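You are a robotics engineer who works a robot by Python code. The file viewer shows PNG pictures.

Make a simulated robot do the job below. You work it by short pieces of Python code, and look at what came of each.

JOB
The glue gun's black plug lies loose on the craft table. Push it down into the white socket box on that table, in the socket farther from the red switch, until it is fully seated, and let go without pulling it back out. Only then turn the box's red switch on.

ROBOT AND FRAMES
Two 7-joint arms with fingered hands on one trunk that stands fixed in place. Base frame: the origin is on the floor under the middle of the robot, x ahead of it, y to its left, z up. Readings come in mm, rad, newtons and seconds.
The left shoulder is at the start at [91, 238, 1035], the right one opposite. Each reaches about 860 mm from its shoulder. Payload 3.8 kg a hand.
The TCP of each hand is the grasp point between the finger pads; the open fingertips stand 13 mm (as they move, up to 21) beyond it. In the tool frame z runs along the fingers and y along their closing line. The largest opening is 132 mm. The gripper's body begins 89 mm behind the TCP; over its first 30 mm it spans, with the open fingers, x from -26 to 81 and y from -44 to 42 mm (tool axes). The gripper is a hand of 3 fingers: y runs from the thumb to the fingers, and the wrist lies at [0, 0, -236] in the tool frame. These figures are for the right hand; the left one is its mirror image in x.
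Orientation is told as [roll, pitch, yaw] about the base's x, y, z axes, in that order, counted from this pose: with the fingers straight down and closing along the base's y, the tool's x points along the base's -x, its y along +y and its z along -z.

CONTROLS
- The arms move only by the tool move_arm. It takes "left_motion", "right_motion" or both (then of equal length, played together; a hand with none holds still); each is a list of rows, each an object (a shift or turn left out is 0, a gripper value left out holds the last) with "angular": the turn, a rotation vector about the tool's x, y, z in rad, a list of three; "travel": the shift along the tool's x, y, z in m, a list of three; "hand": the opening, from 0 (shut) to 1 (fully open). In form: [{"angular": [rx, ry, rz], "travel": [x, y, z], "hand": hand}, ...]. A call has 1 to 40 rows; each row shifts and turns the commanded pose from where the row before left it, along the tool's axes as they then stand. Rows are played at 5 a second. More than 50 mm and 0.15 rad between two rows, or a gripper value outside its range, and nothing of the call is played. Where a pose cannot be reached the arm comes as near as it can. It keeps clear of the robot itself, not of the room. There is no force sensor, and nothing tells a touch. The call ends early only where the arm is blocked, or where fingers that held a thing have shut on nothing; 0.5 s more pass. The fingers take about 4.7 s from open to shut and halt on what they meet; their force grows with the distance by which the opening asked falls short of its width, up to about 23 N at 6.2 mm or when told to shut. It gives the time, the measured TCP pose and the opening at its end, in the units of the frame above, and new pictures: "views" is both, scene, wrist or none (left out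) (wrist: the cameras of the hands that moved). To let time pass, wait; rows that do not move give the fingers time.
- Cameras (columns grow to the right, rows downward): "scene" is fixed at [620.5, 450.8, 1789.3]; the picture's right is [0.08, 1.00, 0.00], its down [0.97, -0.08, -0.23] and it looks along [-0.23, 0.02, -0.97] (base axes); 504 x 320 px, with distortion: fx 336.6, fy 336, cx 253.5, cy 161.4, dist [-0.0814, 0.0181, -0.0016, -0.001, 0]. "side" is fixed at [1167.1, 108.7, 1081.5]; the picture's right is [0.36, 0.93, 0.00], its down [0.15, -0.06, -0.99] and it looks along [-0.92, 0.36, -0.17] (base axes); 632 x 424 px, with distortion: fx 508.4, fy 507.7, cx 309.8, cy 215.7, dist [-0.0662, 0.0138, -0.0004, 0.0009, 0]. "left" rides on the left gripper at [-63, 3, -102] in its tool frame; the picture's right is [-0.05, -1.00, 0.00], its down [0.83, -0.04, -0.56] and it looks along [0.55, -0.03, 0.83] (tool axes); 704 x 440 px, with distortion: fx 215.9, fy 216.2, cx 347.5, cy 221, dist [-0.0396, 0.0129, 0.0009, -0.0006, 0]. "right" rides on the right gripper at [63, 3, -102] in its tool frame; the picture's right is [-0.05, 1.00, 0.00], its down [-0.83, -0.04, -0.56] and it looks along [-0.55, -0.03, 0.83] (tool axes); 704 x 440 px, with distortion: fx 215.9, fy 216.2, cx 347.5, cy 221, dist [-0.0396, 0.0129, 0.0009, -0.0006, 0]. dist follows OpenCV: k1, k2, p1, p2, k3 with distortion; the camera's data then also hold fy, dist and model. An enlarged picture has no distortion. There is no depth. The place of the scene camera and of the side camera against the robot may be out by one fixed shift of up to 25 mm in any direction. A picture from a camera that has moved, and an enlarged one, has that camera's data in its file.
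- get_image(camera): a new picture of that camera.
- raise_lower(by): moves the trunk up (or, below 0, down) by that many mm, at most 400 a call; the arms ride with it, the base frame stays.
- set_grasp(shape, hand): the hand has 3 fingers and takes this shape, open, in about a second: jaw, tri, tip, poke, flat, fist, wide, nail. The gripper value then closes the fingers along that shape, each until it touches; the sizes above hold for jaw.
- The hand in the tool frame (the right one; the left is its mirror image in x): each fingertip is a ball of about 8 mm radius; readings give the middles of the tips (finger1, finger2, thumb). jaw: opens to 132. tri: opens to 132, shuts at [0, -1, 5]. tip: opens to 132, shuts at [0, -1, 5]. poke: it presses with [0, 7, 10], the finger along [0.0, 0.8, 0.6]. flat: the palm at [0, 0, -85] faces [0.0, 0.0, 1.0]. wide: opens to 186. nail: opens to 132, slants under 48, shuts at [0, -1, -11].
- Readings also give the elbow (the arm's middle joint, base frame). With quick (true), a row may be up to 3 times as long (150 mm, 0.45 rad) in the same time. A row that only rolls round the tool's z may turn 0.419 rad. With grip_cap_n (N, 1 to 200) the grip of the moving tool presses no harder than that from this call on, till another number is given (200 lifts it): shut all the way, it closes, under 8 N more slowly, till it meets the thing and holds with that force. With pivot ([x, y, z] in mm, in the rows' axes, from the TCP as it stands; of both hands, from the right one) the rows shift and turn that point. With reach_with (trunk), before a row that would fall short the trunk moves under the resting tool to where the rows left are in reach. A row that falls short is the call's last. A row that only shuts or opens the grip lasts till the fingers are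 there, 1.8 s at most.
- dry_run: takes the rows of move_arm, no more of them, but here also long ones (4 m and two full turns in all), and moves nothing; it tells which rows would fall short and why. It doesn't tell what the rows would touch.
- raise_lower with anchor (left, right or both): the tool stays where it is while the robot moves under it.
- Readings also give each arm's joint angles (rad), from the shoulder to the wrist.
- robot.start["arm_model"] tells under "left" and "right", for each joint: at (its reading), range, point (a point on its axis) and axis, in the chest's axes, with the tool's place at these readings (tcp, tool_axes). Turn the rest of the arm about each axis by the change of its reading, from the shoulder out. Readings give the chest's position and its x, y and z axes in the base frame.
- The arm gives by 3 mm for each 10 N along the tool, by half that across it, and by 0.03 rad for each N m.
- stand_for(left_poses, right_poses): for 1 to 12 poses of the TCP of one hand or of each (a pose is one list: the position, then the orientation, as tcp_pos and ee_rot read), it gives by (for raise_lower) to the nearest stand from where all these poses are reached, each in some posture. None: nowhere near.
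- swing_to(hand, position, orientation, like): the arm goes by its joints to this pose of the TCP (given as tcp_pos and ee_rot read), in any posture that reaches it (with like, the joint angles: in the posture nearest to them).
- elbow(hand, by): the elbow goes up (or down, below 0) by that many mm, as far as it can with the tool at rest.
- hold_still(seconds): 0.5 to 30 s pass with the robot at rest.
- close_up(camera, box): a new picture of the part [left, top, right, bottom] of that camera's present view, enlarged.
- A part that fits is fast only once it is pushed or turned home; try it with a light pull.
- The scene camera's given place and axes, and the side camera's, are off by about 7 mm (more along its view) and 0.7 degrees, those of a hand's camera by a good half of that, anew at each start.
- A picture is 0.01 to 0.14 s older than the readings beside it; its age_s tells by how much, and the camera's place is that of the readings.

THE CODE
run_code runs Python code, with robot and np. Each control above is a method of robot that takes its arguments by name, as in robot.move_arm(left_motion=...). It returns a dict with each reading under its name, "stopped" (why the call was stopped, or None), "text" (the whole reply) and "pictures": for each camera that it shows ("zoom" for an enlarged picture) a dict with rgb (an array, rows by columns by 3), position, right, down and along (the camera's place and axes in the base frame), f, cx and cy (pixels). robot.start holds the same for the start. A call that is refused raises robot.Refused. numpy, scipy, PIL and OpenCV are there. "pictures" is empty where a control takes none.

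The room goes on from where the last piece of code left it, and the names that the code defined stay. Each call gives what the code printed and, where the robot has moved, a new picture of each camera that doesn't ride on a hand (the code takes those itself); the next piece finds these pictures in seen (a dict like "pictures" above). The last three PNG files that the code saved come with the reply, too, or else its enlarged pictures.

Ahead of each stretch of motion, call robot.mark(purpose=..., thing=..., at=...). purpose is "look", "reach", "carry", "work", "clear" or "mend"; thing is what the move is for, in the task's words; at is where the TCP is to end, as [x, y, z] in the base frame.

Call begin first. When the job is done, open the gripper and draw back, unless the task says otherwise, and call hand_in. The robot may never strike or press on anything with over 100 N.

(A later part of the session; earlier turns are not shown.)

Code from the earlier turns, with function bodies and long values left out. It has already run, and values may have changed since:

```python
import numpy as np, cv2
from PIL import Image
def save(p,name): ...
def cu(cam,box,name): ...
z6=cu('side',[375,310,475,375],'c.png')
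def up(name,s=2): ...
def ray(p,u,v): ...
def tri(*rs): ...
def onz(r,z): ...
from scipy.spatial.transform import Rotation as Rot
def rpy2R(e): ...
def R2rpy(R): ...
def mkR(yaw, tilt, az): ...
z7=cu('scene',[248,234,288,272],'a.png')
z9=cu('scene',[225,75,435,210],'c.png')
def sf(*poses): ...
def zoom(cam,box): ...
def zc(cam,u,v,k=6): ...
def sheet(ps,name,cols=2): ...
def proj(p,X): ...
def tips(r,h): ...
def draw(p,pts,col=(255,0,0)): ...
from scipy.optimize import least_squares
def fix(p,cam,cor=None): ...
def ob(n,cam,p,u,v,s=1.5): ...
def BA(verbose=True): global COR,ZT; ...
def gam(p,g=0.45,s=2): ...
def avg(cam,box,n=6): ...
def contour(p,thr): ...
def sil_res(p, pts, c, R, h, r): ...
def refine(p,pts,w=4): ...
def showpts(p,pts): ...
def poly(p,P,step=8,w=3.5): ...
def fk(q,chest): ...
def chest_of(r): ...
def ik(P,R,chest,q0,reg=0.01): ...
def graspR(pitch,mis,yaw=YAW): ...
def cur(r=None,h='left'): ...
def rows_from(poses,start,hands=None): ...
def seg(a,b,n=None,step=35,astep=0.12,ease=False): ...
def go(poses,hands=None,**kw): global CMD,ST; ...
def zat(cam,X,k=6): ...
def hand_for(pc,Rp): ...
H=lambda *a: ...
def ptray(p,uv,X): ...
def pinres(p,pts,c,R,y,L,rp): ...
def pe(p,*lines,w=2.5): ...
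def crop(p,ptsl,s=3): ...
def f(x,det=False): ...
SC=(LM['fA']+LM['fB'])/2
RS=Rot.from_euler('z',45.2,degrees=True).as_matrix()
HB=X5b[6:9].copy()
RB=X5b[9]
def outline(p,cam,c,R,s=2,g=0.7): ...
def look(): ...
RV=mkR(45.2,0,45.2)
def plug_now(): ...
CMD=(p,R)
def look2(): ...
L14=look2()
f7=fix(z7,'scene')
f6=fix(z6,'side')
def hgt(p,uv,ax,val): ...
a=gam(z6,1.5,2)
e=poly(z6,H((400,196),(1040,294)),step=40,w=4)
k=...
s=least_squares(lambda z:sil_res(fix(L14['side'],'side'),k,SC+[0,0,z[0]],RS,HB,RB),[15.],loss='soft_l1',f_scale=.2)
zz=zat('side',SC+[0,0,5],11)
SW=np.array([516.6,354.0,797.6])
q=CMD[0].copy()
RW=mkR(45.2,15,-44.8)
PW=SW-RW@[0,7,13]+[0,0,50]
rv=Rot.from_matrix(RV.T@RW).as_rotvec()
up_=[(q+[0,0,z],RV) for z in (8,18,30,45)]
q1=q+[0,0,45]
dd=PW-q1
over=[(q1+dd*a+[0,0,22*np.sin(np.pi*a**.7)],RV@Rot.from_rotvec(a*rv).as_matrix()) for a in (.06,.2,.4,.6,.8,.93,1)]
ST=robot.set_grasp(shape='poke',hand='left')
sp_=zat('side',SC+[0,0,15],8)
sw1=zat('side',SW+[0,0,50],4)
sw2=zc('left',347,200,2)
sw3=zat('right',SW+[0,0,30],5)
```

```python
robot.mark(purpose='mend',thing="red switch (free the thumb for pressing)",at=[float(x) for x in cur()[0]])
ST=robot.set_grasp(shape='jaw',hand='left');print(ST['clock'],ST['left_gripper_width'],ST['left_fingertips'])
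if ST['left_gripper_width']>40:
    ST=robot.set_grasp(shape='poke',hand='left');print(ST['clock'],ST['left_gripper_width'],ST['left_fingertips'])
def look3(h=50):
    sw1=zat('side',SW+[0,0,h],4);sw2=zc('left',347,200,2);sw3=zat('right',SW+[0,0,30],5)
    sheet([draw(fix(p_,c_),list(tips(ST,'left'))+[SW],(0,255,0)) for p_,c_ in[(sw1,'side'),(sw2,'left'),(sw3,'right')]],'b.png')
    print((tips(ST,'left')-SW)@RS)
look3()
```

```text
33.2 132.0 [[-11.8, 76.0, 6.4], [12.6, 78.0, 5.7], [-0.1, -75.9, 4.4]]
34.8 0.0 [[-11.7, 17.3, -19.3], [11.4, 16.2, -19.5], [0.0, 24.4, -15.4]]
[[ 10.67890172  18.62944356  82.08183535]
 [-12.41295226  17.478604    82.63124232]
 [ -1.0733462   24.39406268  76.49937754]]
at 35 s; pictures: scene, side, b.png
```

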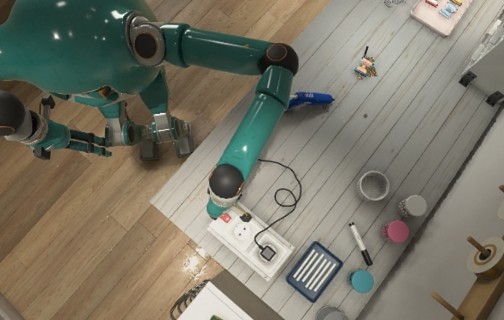

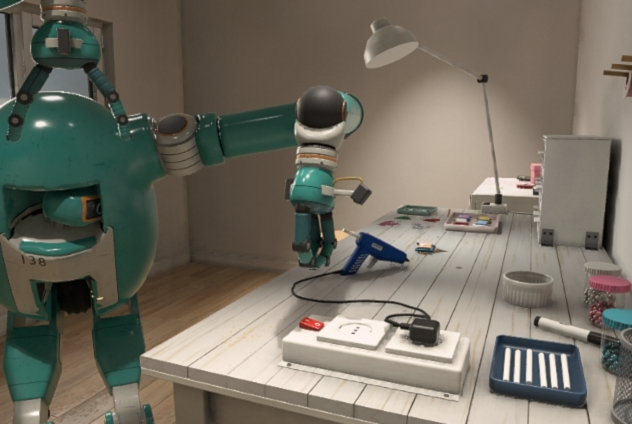

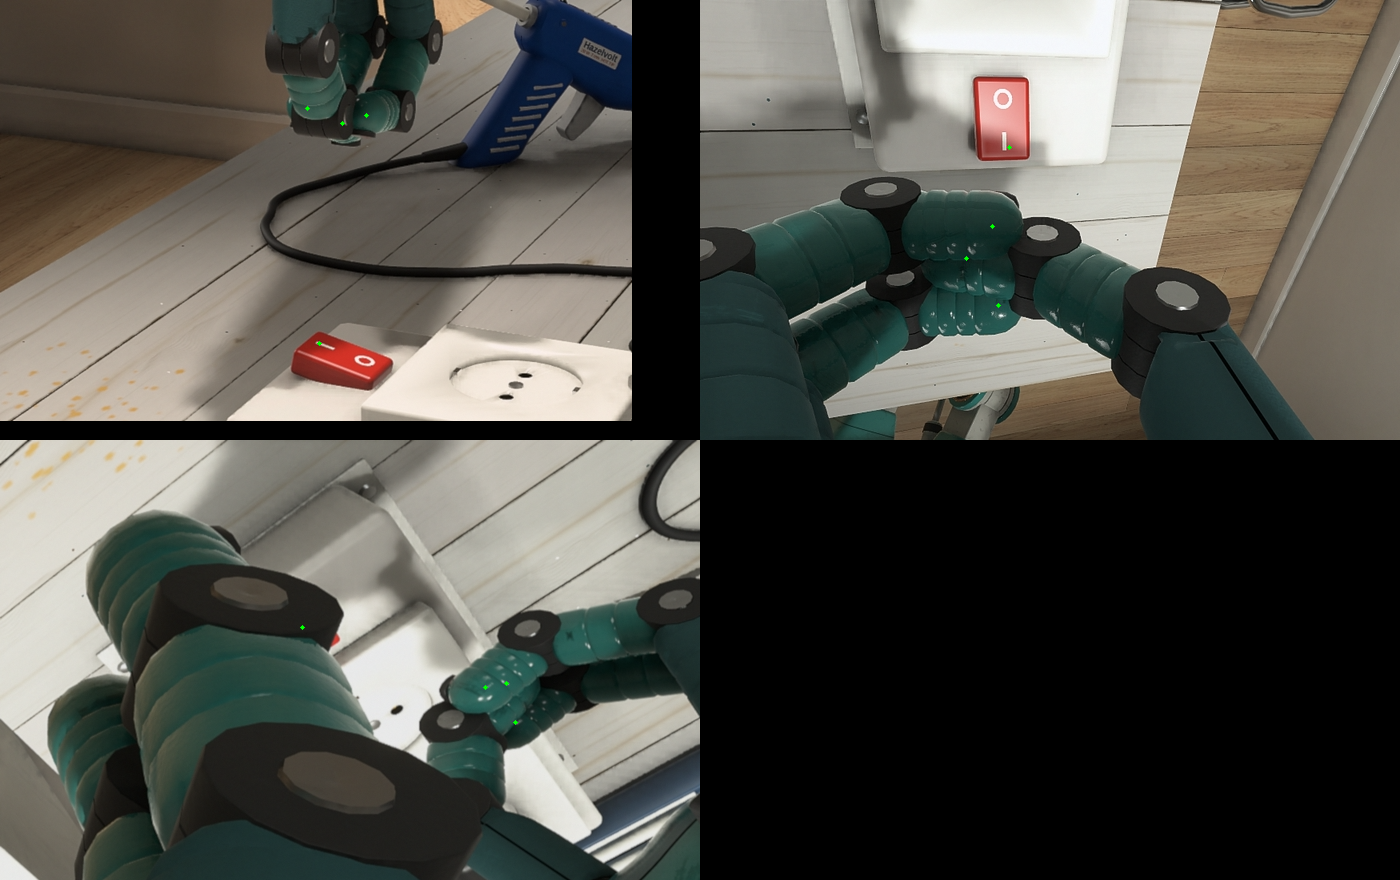

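```python
ST=robot.set_grasp(shape='jaw',hand='left');print(ST['clock'],ST['left_gripper_width'],ST['left_fingertips'])
CMD=cur()
TH=np.array([0,-75.5,4.3])
PT=SW-RV@TH+[0,0,9+12]
robot.mark(purpose='reach',thing="red switch",at=[float(x) for x in PT])
p,R=CMD;rv=Rot.from_matrix(R.T@RV).as_rotvec();dd=PT-p
r=go([(p+dd*[a,a,b],R@Rot.from_rotvec(a*rv).as_matrix()) for a,b in [(.15,.05),(.42,.2),(.7,.42),(.9,.66),(1,.87),(1,1)]])
look3(20)
```

```text
35.7 131.9 [[-11.9, 72.5, 6.9], [12.2, 73.6, 6.9], [-0.8, -71.7, 6.4]]
stopped None tcp [464.9 410.5 820.1] err [ 1.9  3.3 -2.8] [-0.08 -0.16 -0.11] w 131.5 [[-11.4, 75.2, 6.2], [12.6, 74.2, 4.7], [-0.3, -74.4, 4.7]] q [1.407, 1.752, -0.929, 1.894, -1.422, 1.436, -0.234] chest [47.6, 0.5, 1039.8] t 37.3
[[ 15.20956103 151.65602278  16.08583145]
 [ -8.79376746 150.70586356  17.56482395]
 [  3.82507978   2.0824324   18.02352305]]
at 37 s; pictures: scene, side, b.png
```

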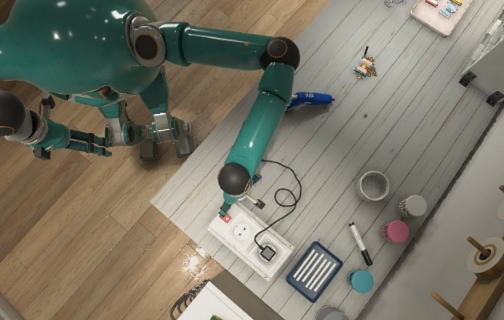

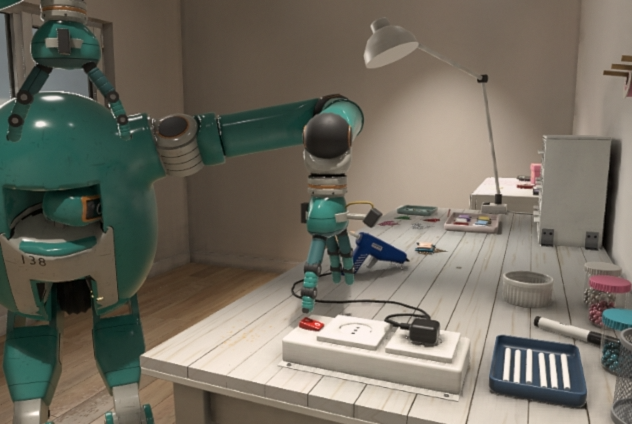

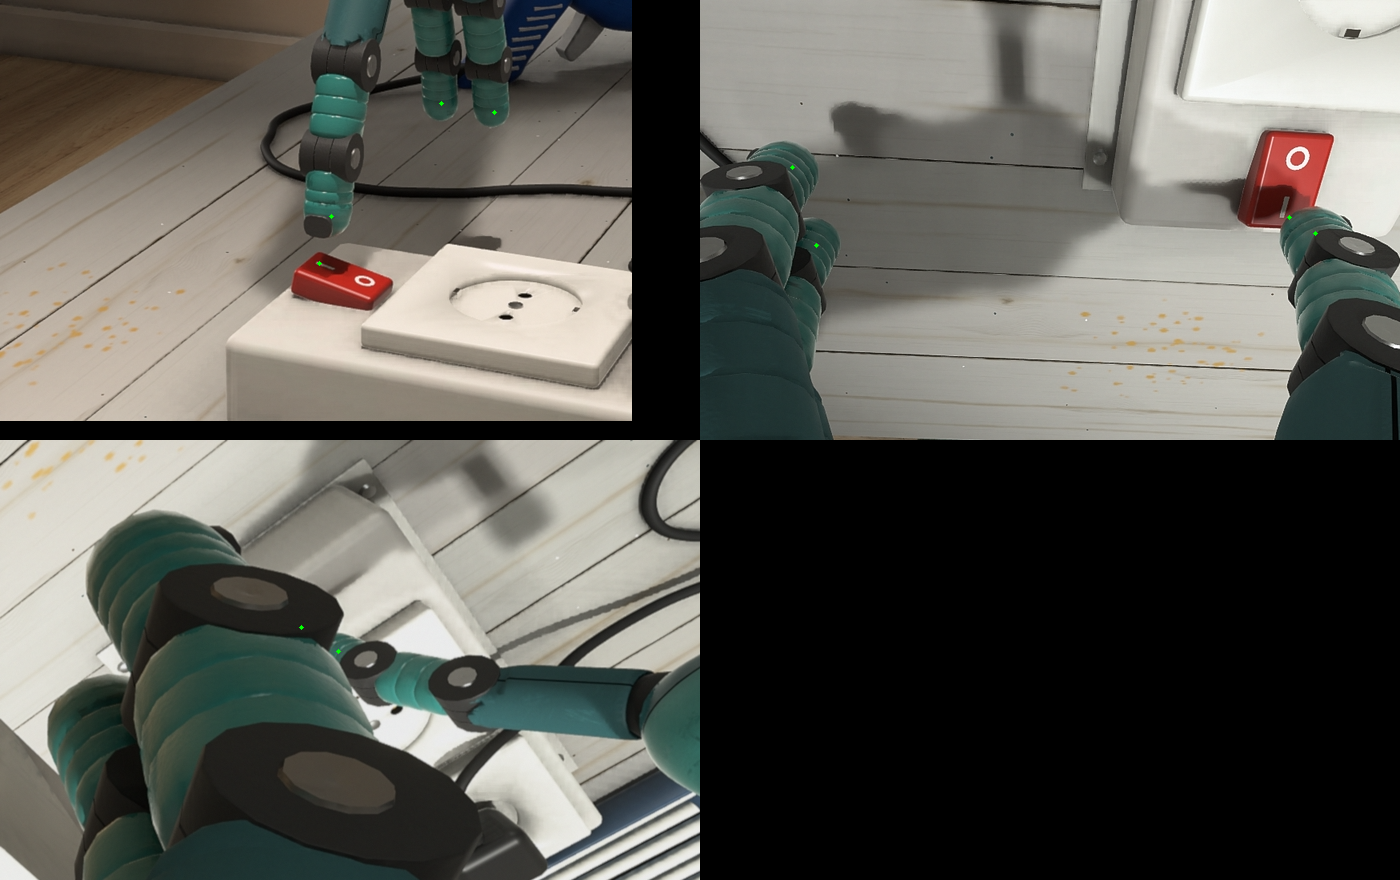

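```python
p,R=cur();CMD=(p,R)
poses=[(p+RS@[a,0,-z],RV) for a,z in [(-1.3,3),(-2.3,6.5),(-2.3,10),(-2.3,13),(-2.3,16)]]
robot.mark(purpose='work',thing="red switch",at=[float(x) for x in poses[-1][0]])
r=go(poses)
print((tips(ST,'left')-SW)@RS)
Image.fromarray(gam(zat('side',SW+[4,4,5],9),0.9,2)).save('a.png')
```

```text
stopped None tcp [463.4 405.9 804.8] err [ 0.1 -3.   0.7] [-0.24  0.16 -0.45] w 131.5 [[-11.4, 75.2, 6.2], [12.6, 74.2, 4.7], [-0.4, -76.5, 4.2]] q [1.382, 1.735, -0.941, 1.899, -1.443, 1.408, -0.223] chest [47.6, 0.4, 1039.8] t 38.8
[[ 11.3014932  149.42141831   0.86788179]
 [-12.69783218 148.61221807   2.48886178]
 [ -0.8839744   -2.18509533   3.07455364]]
at 39 s; pictures: scene, side, a.png
```

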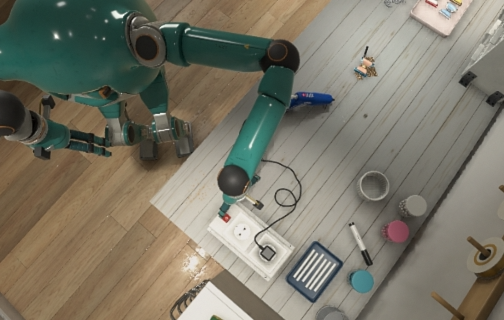

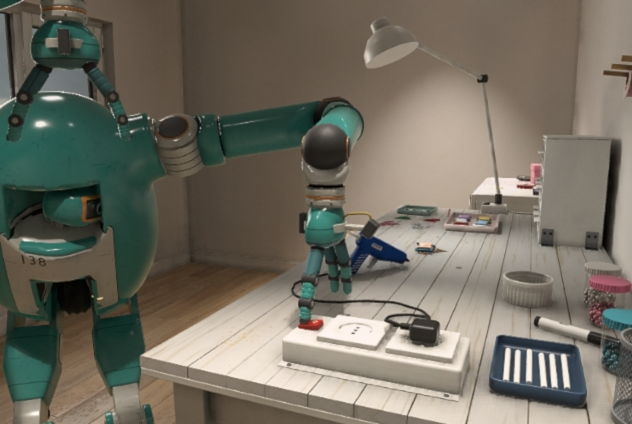

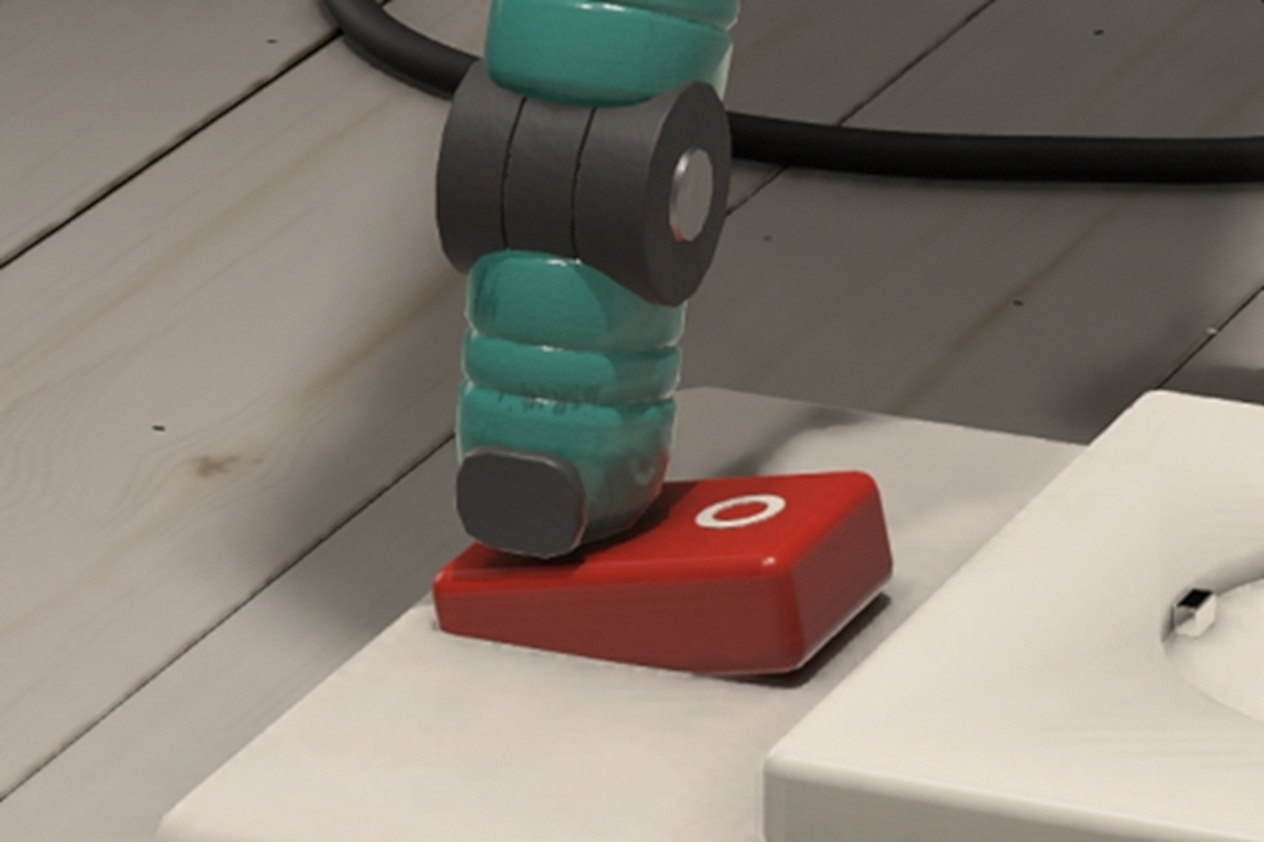

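```python
q=CMD[0].copy()
poses=[(q+d,RV) for d in ([0,0,10],[-2,0,30],[-10,0,60],[-24,0,95],[-42,0,125],[-58,0,146],[-68,0,155])]
robot.mark(purpose='clear',thing="red switch",at=[float(x) for x in poses[-1][0]])
r=go(poses)
e1=zoom('side',[270,295,480,410]);Image.fromarray(gam(e1,0.9,2)).save('a.png')
e2=zat('side',SC+[0,0,15],8);Image.fromarray(outline(e2,'side',*plug_now())).save('b.png')
n1=robot.get_image(camera='scene')['pictures']['scene'];n2=robot.get_image(camera='side')['pictures']['side']
sheet([robot.start['pictures']['scene'],n1,robot.start['pictures']['side'],n2],'c.png')
```

```text
stopped None tcp [397.3 405.7 960.6] err [ 2.  -3.2  1.5] [-0.    0.32 -0.11] w 131.6 [[-11.4, 75.2, 6.2], [12.6, 74.2, 4.7], [0.2, -75.0, 4.3]] q [1.545, 1.991, -0.735, 2.009, -1.147, 1.696, -0.227] chest [47.6, 0.5, 1039.8] t 40.6
at 41 s; pictures: scene, side, a.png, b.png, c.png
```

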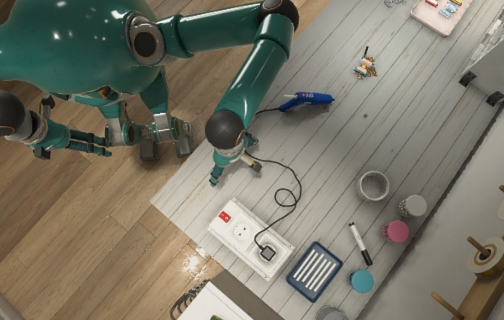

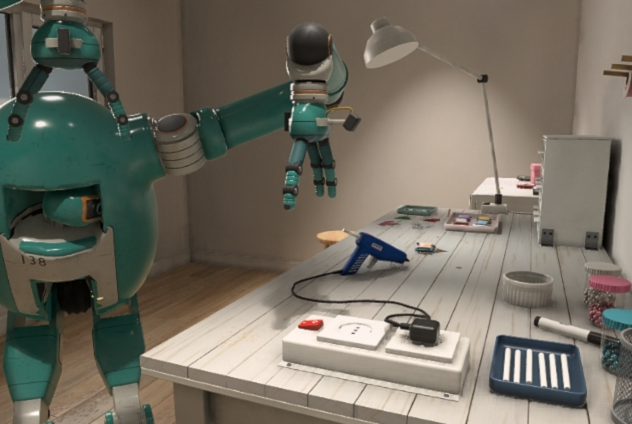

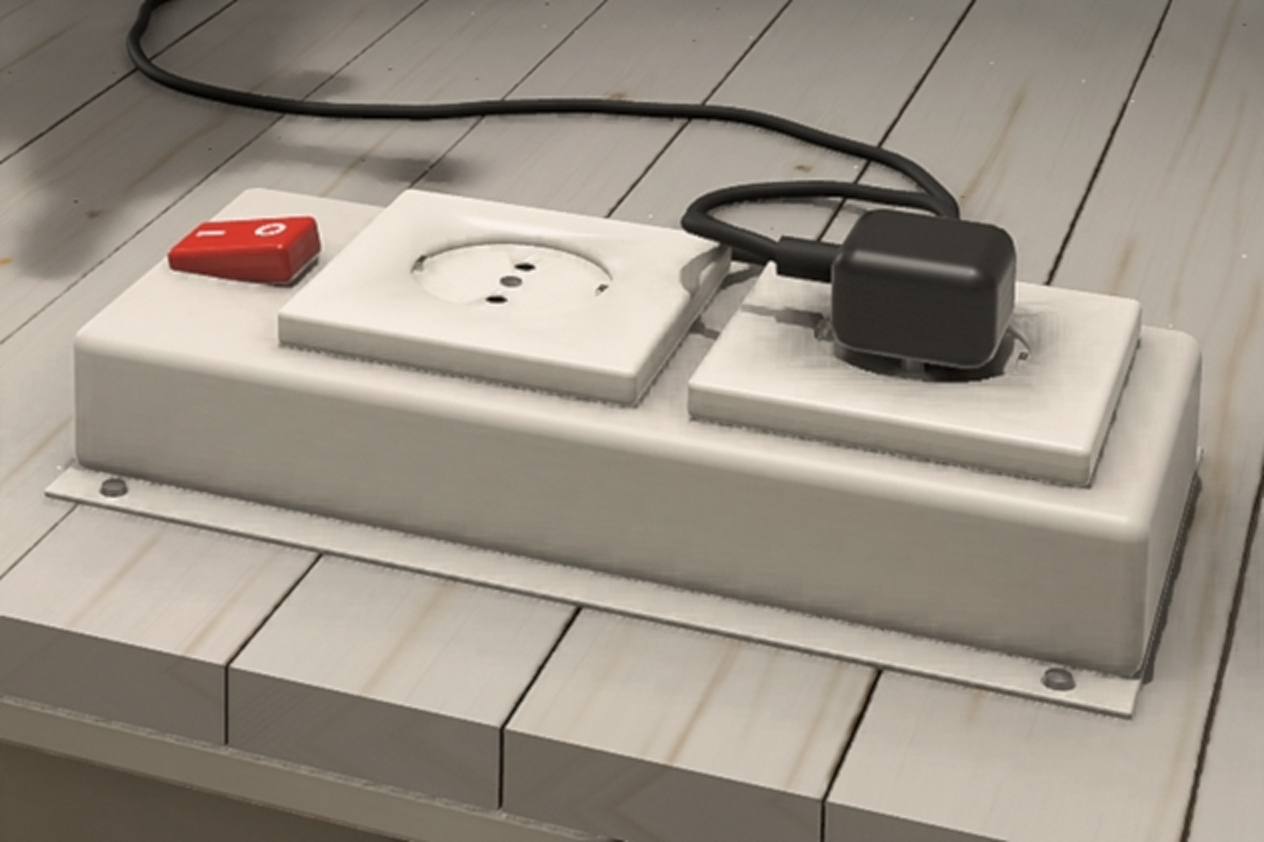

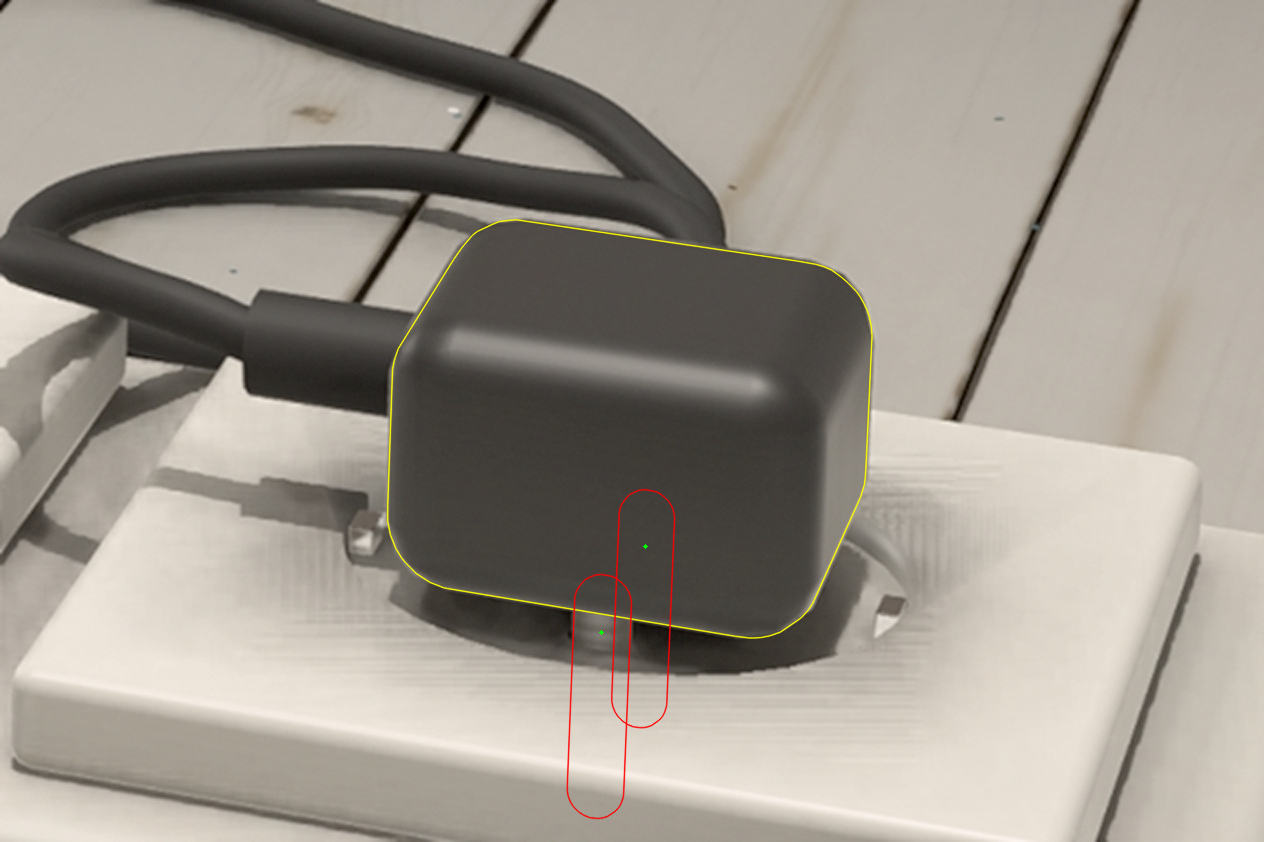

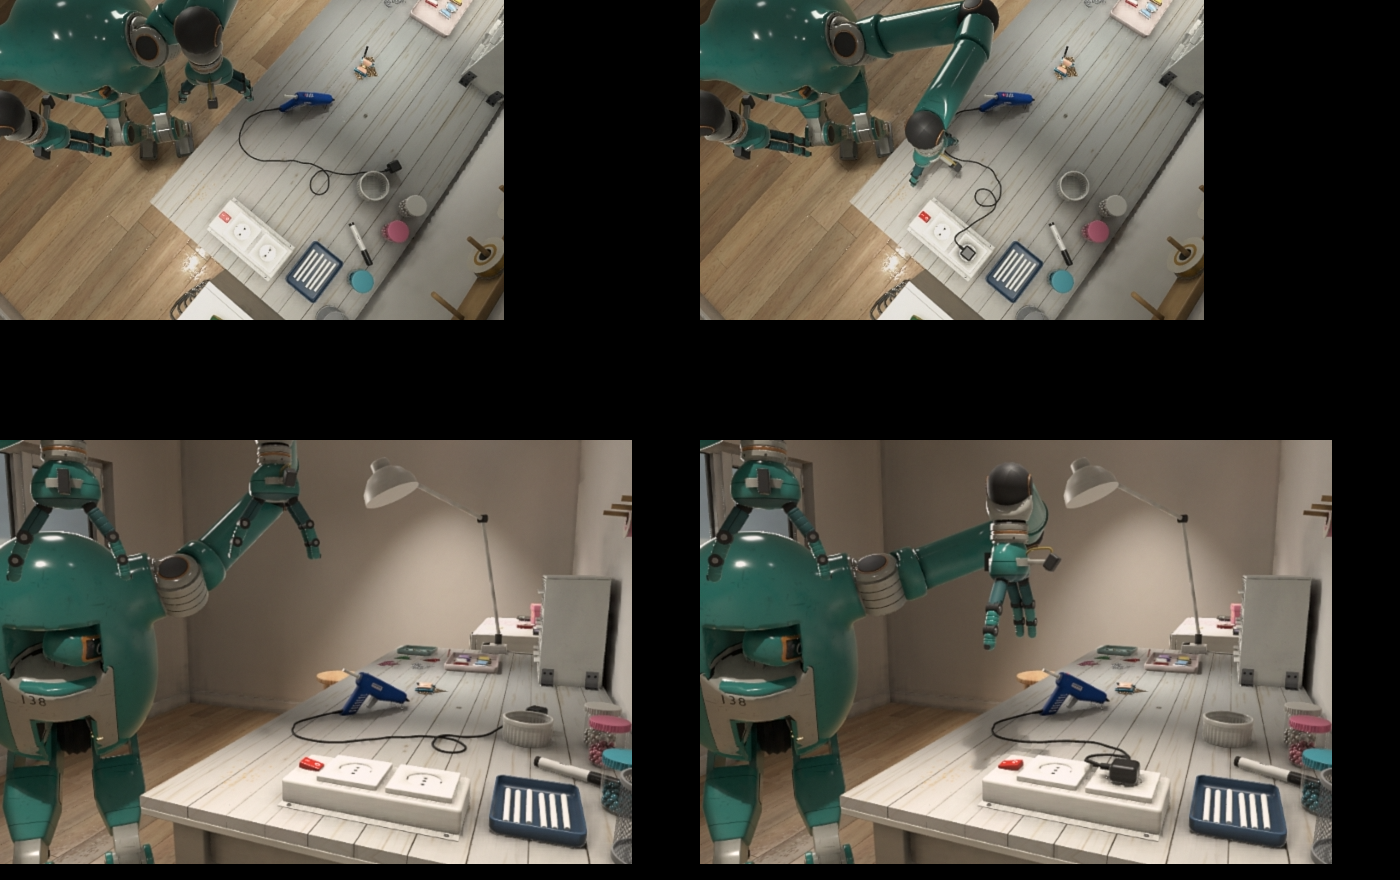

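```python
e3=zoom('scene',[225,75,435,210])
big=lambda p:cv2.resize(p['rgb'][20:105,130:270],None,fx=5,fy=5,interpolation=cv2.INTER_CUBIC)
sheet([big(z9),big(e3)],'a.png')
```

```text
at 41 s; pictures: a.png
```

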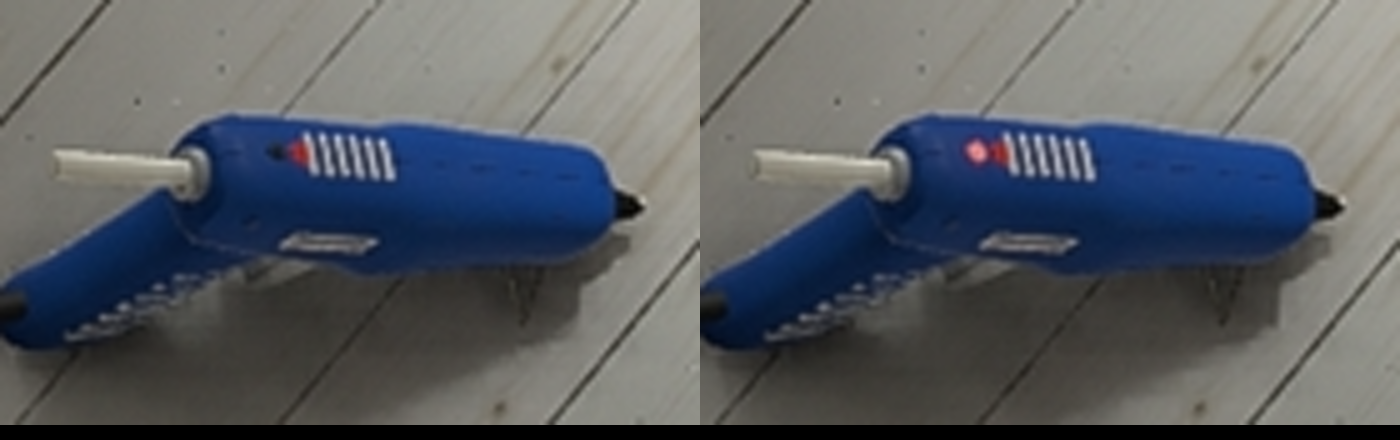

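Request:
hand_in()

```text
Handed in.
```

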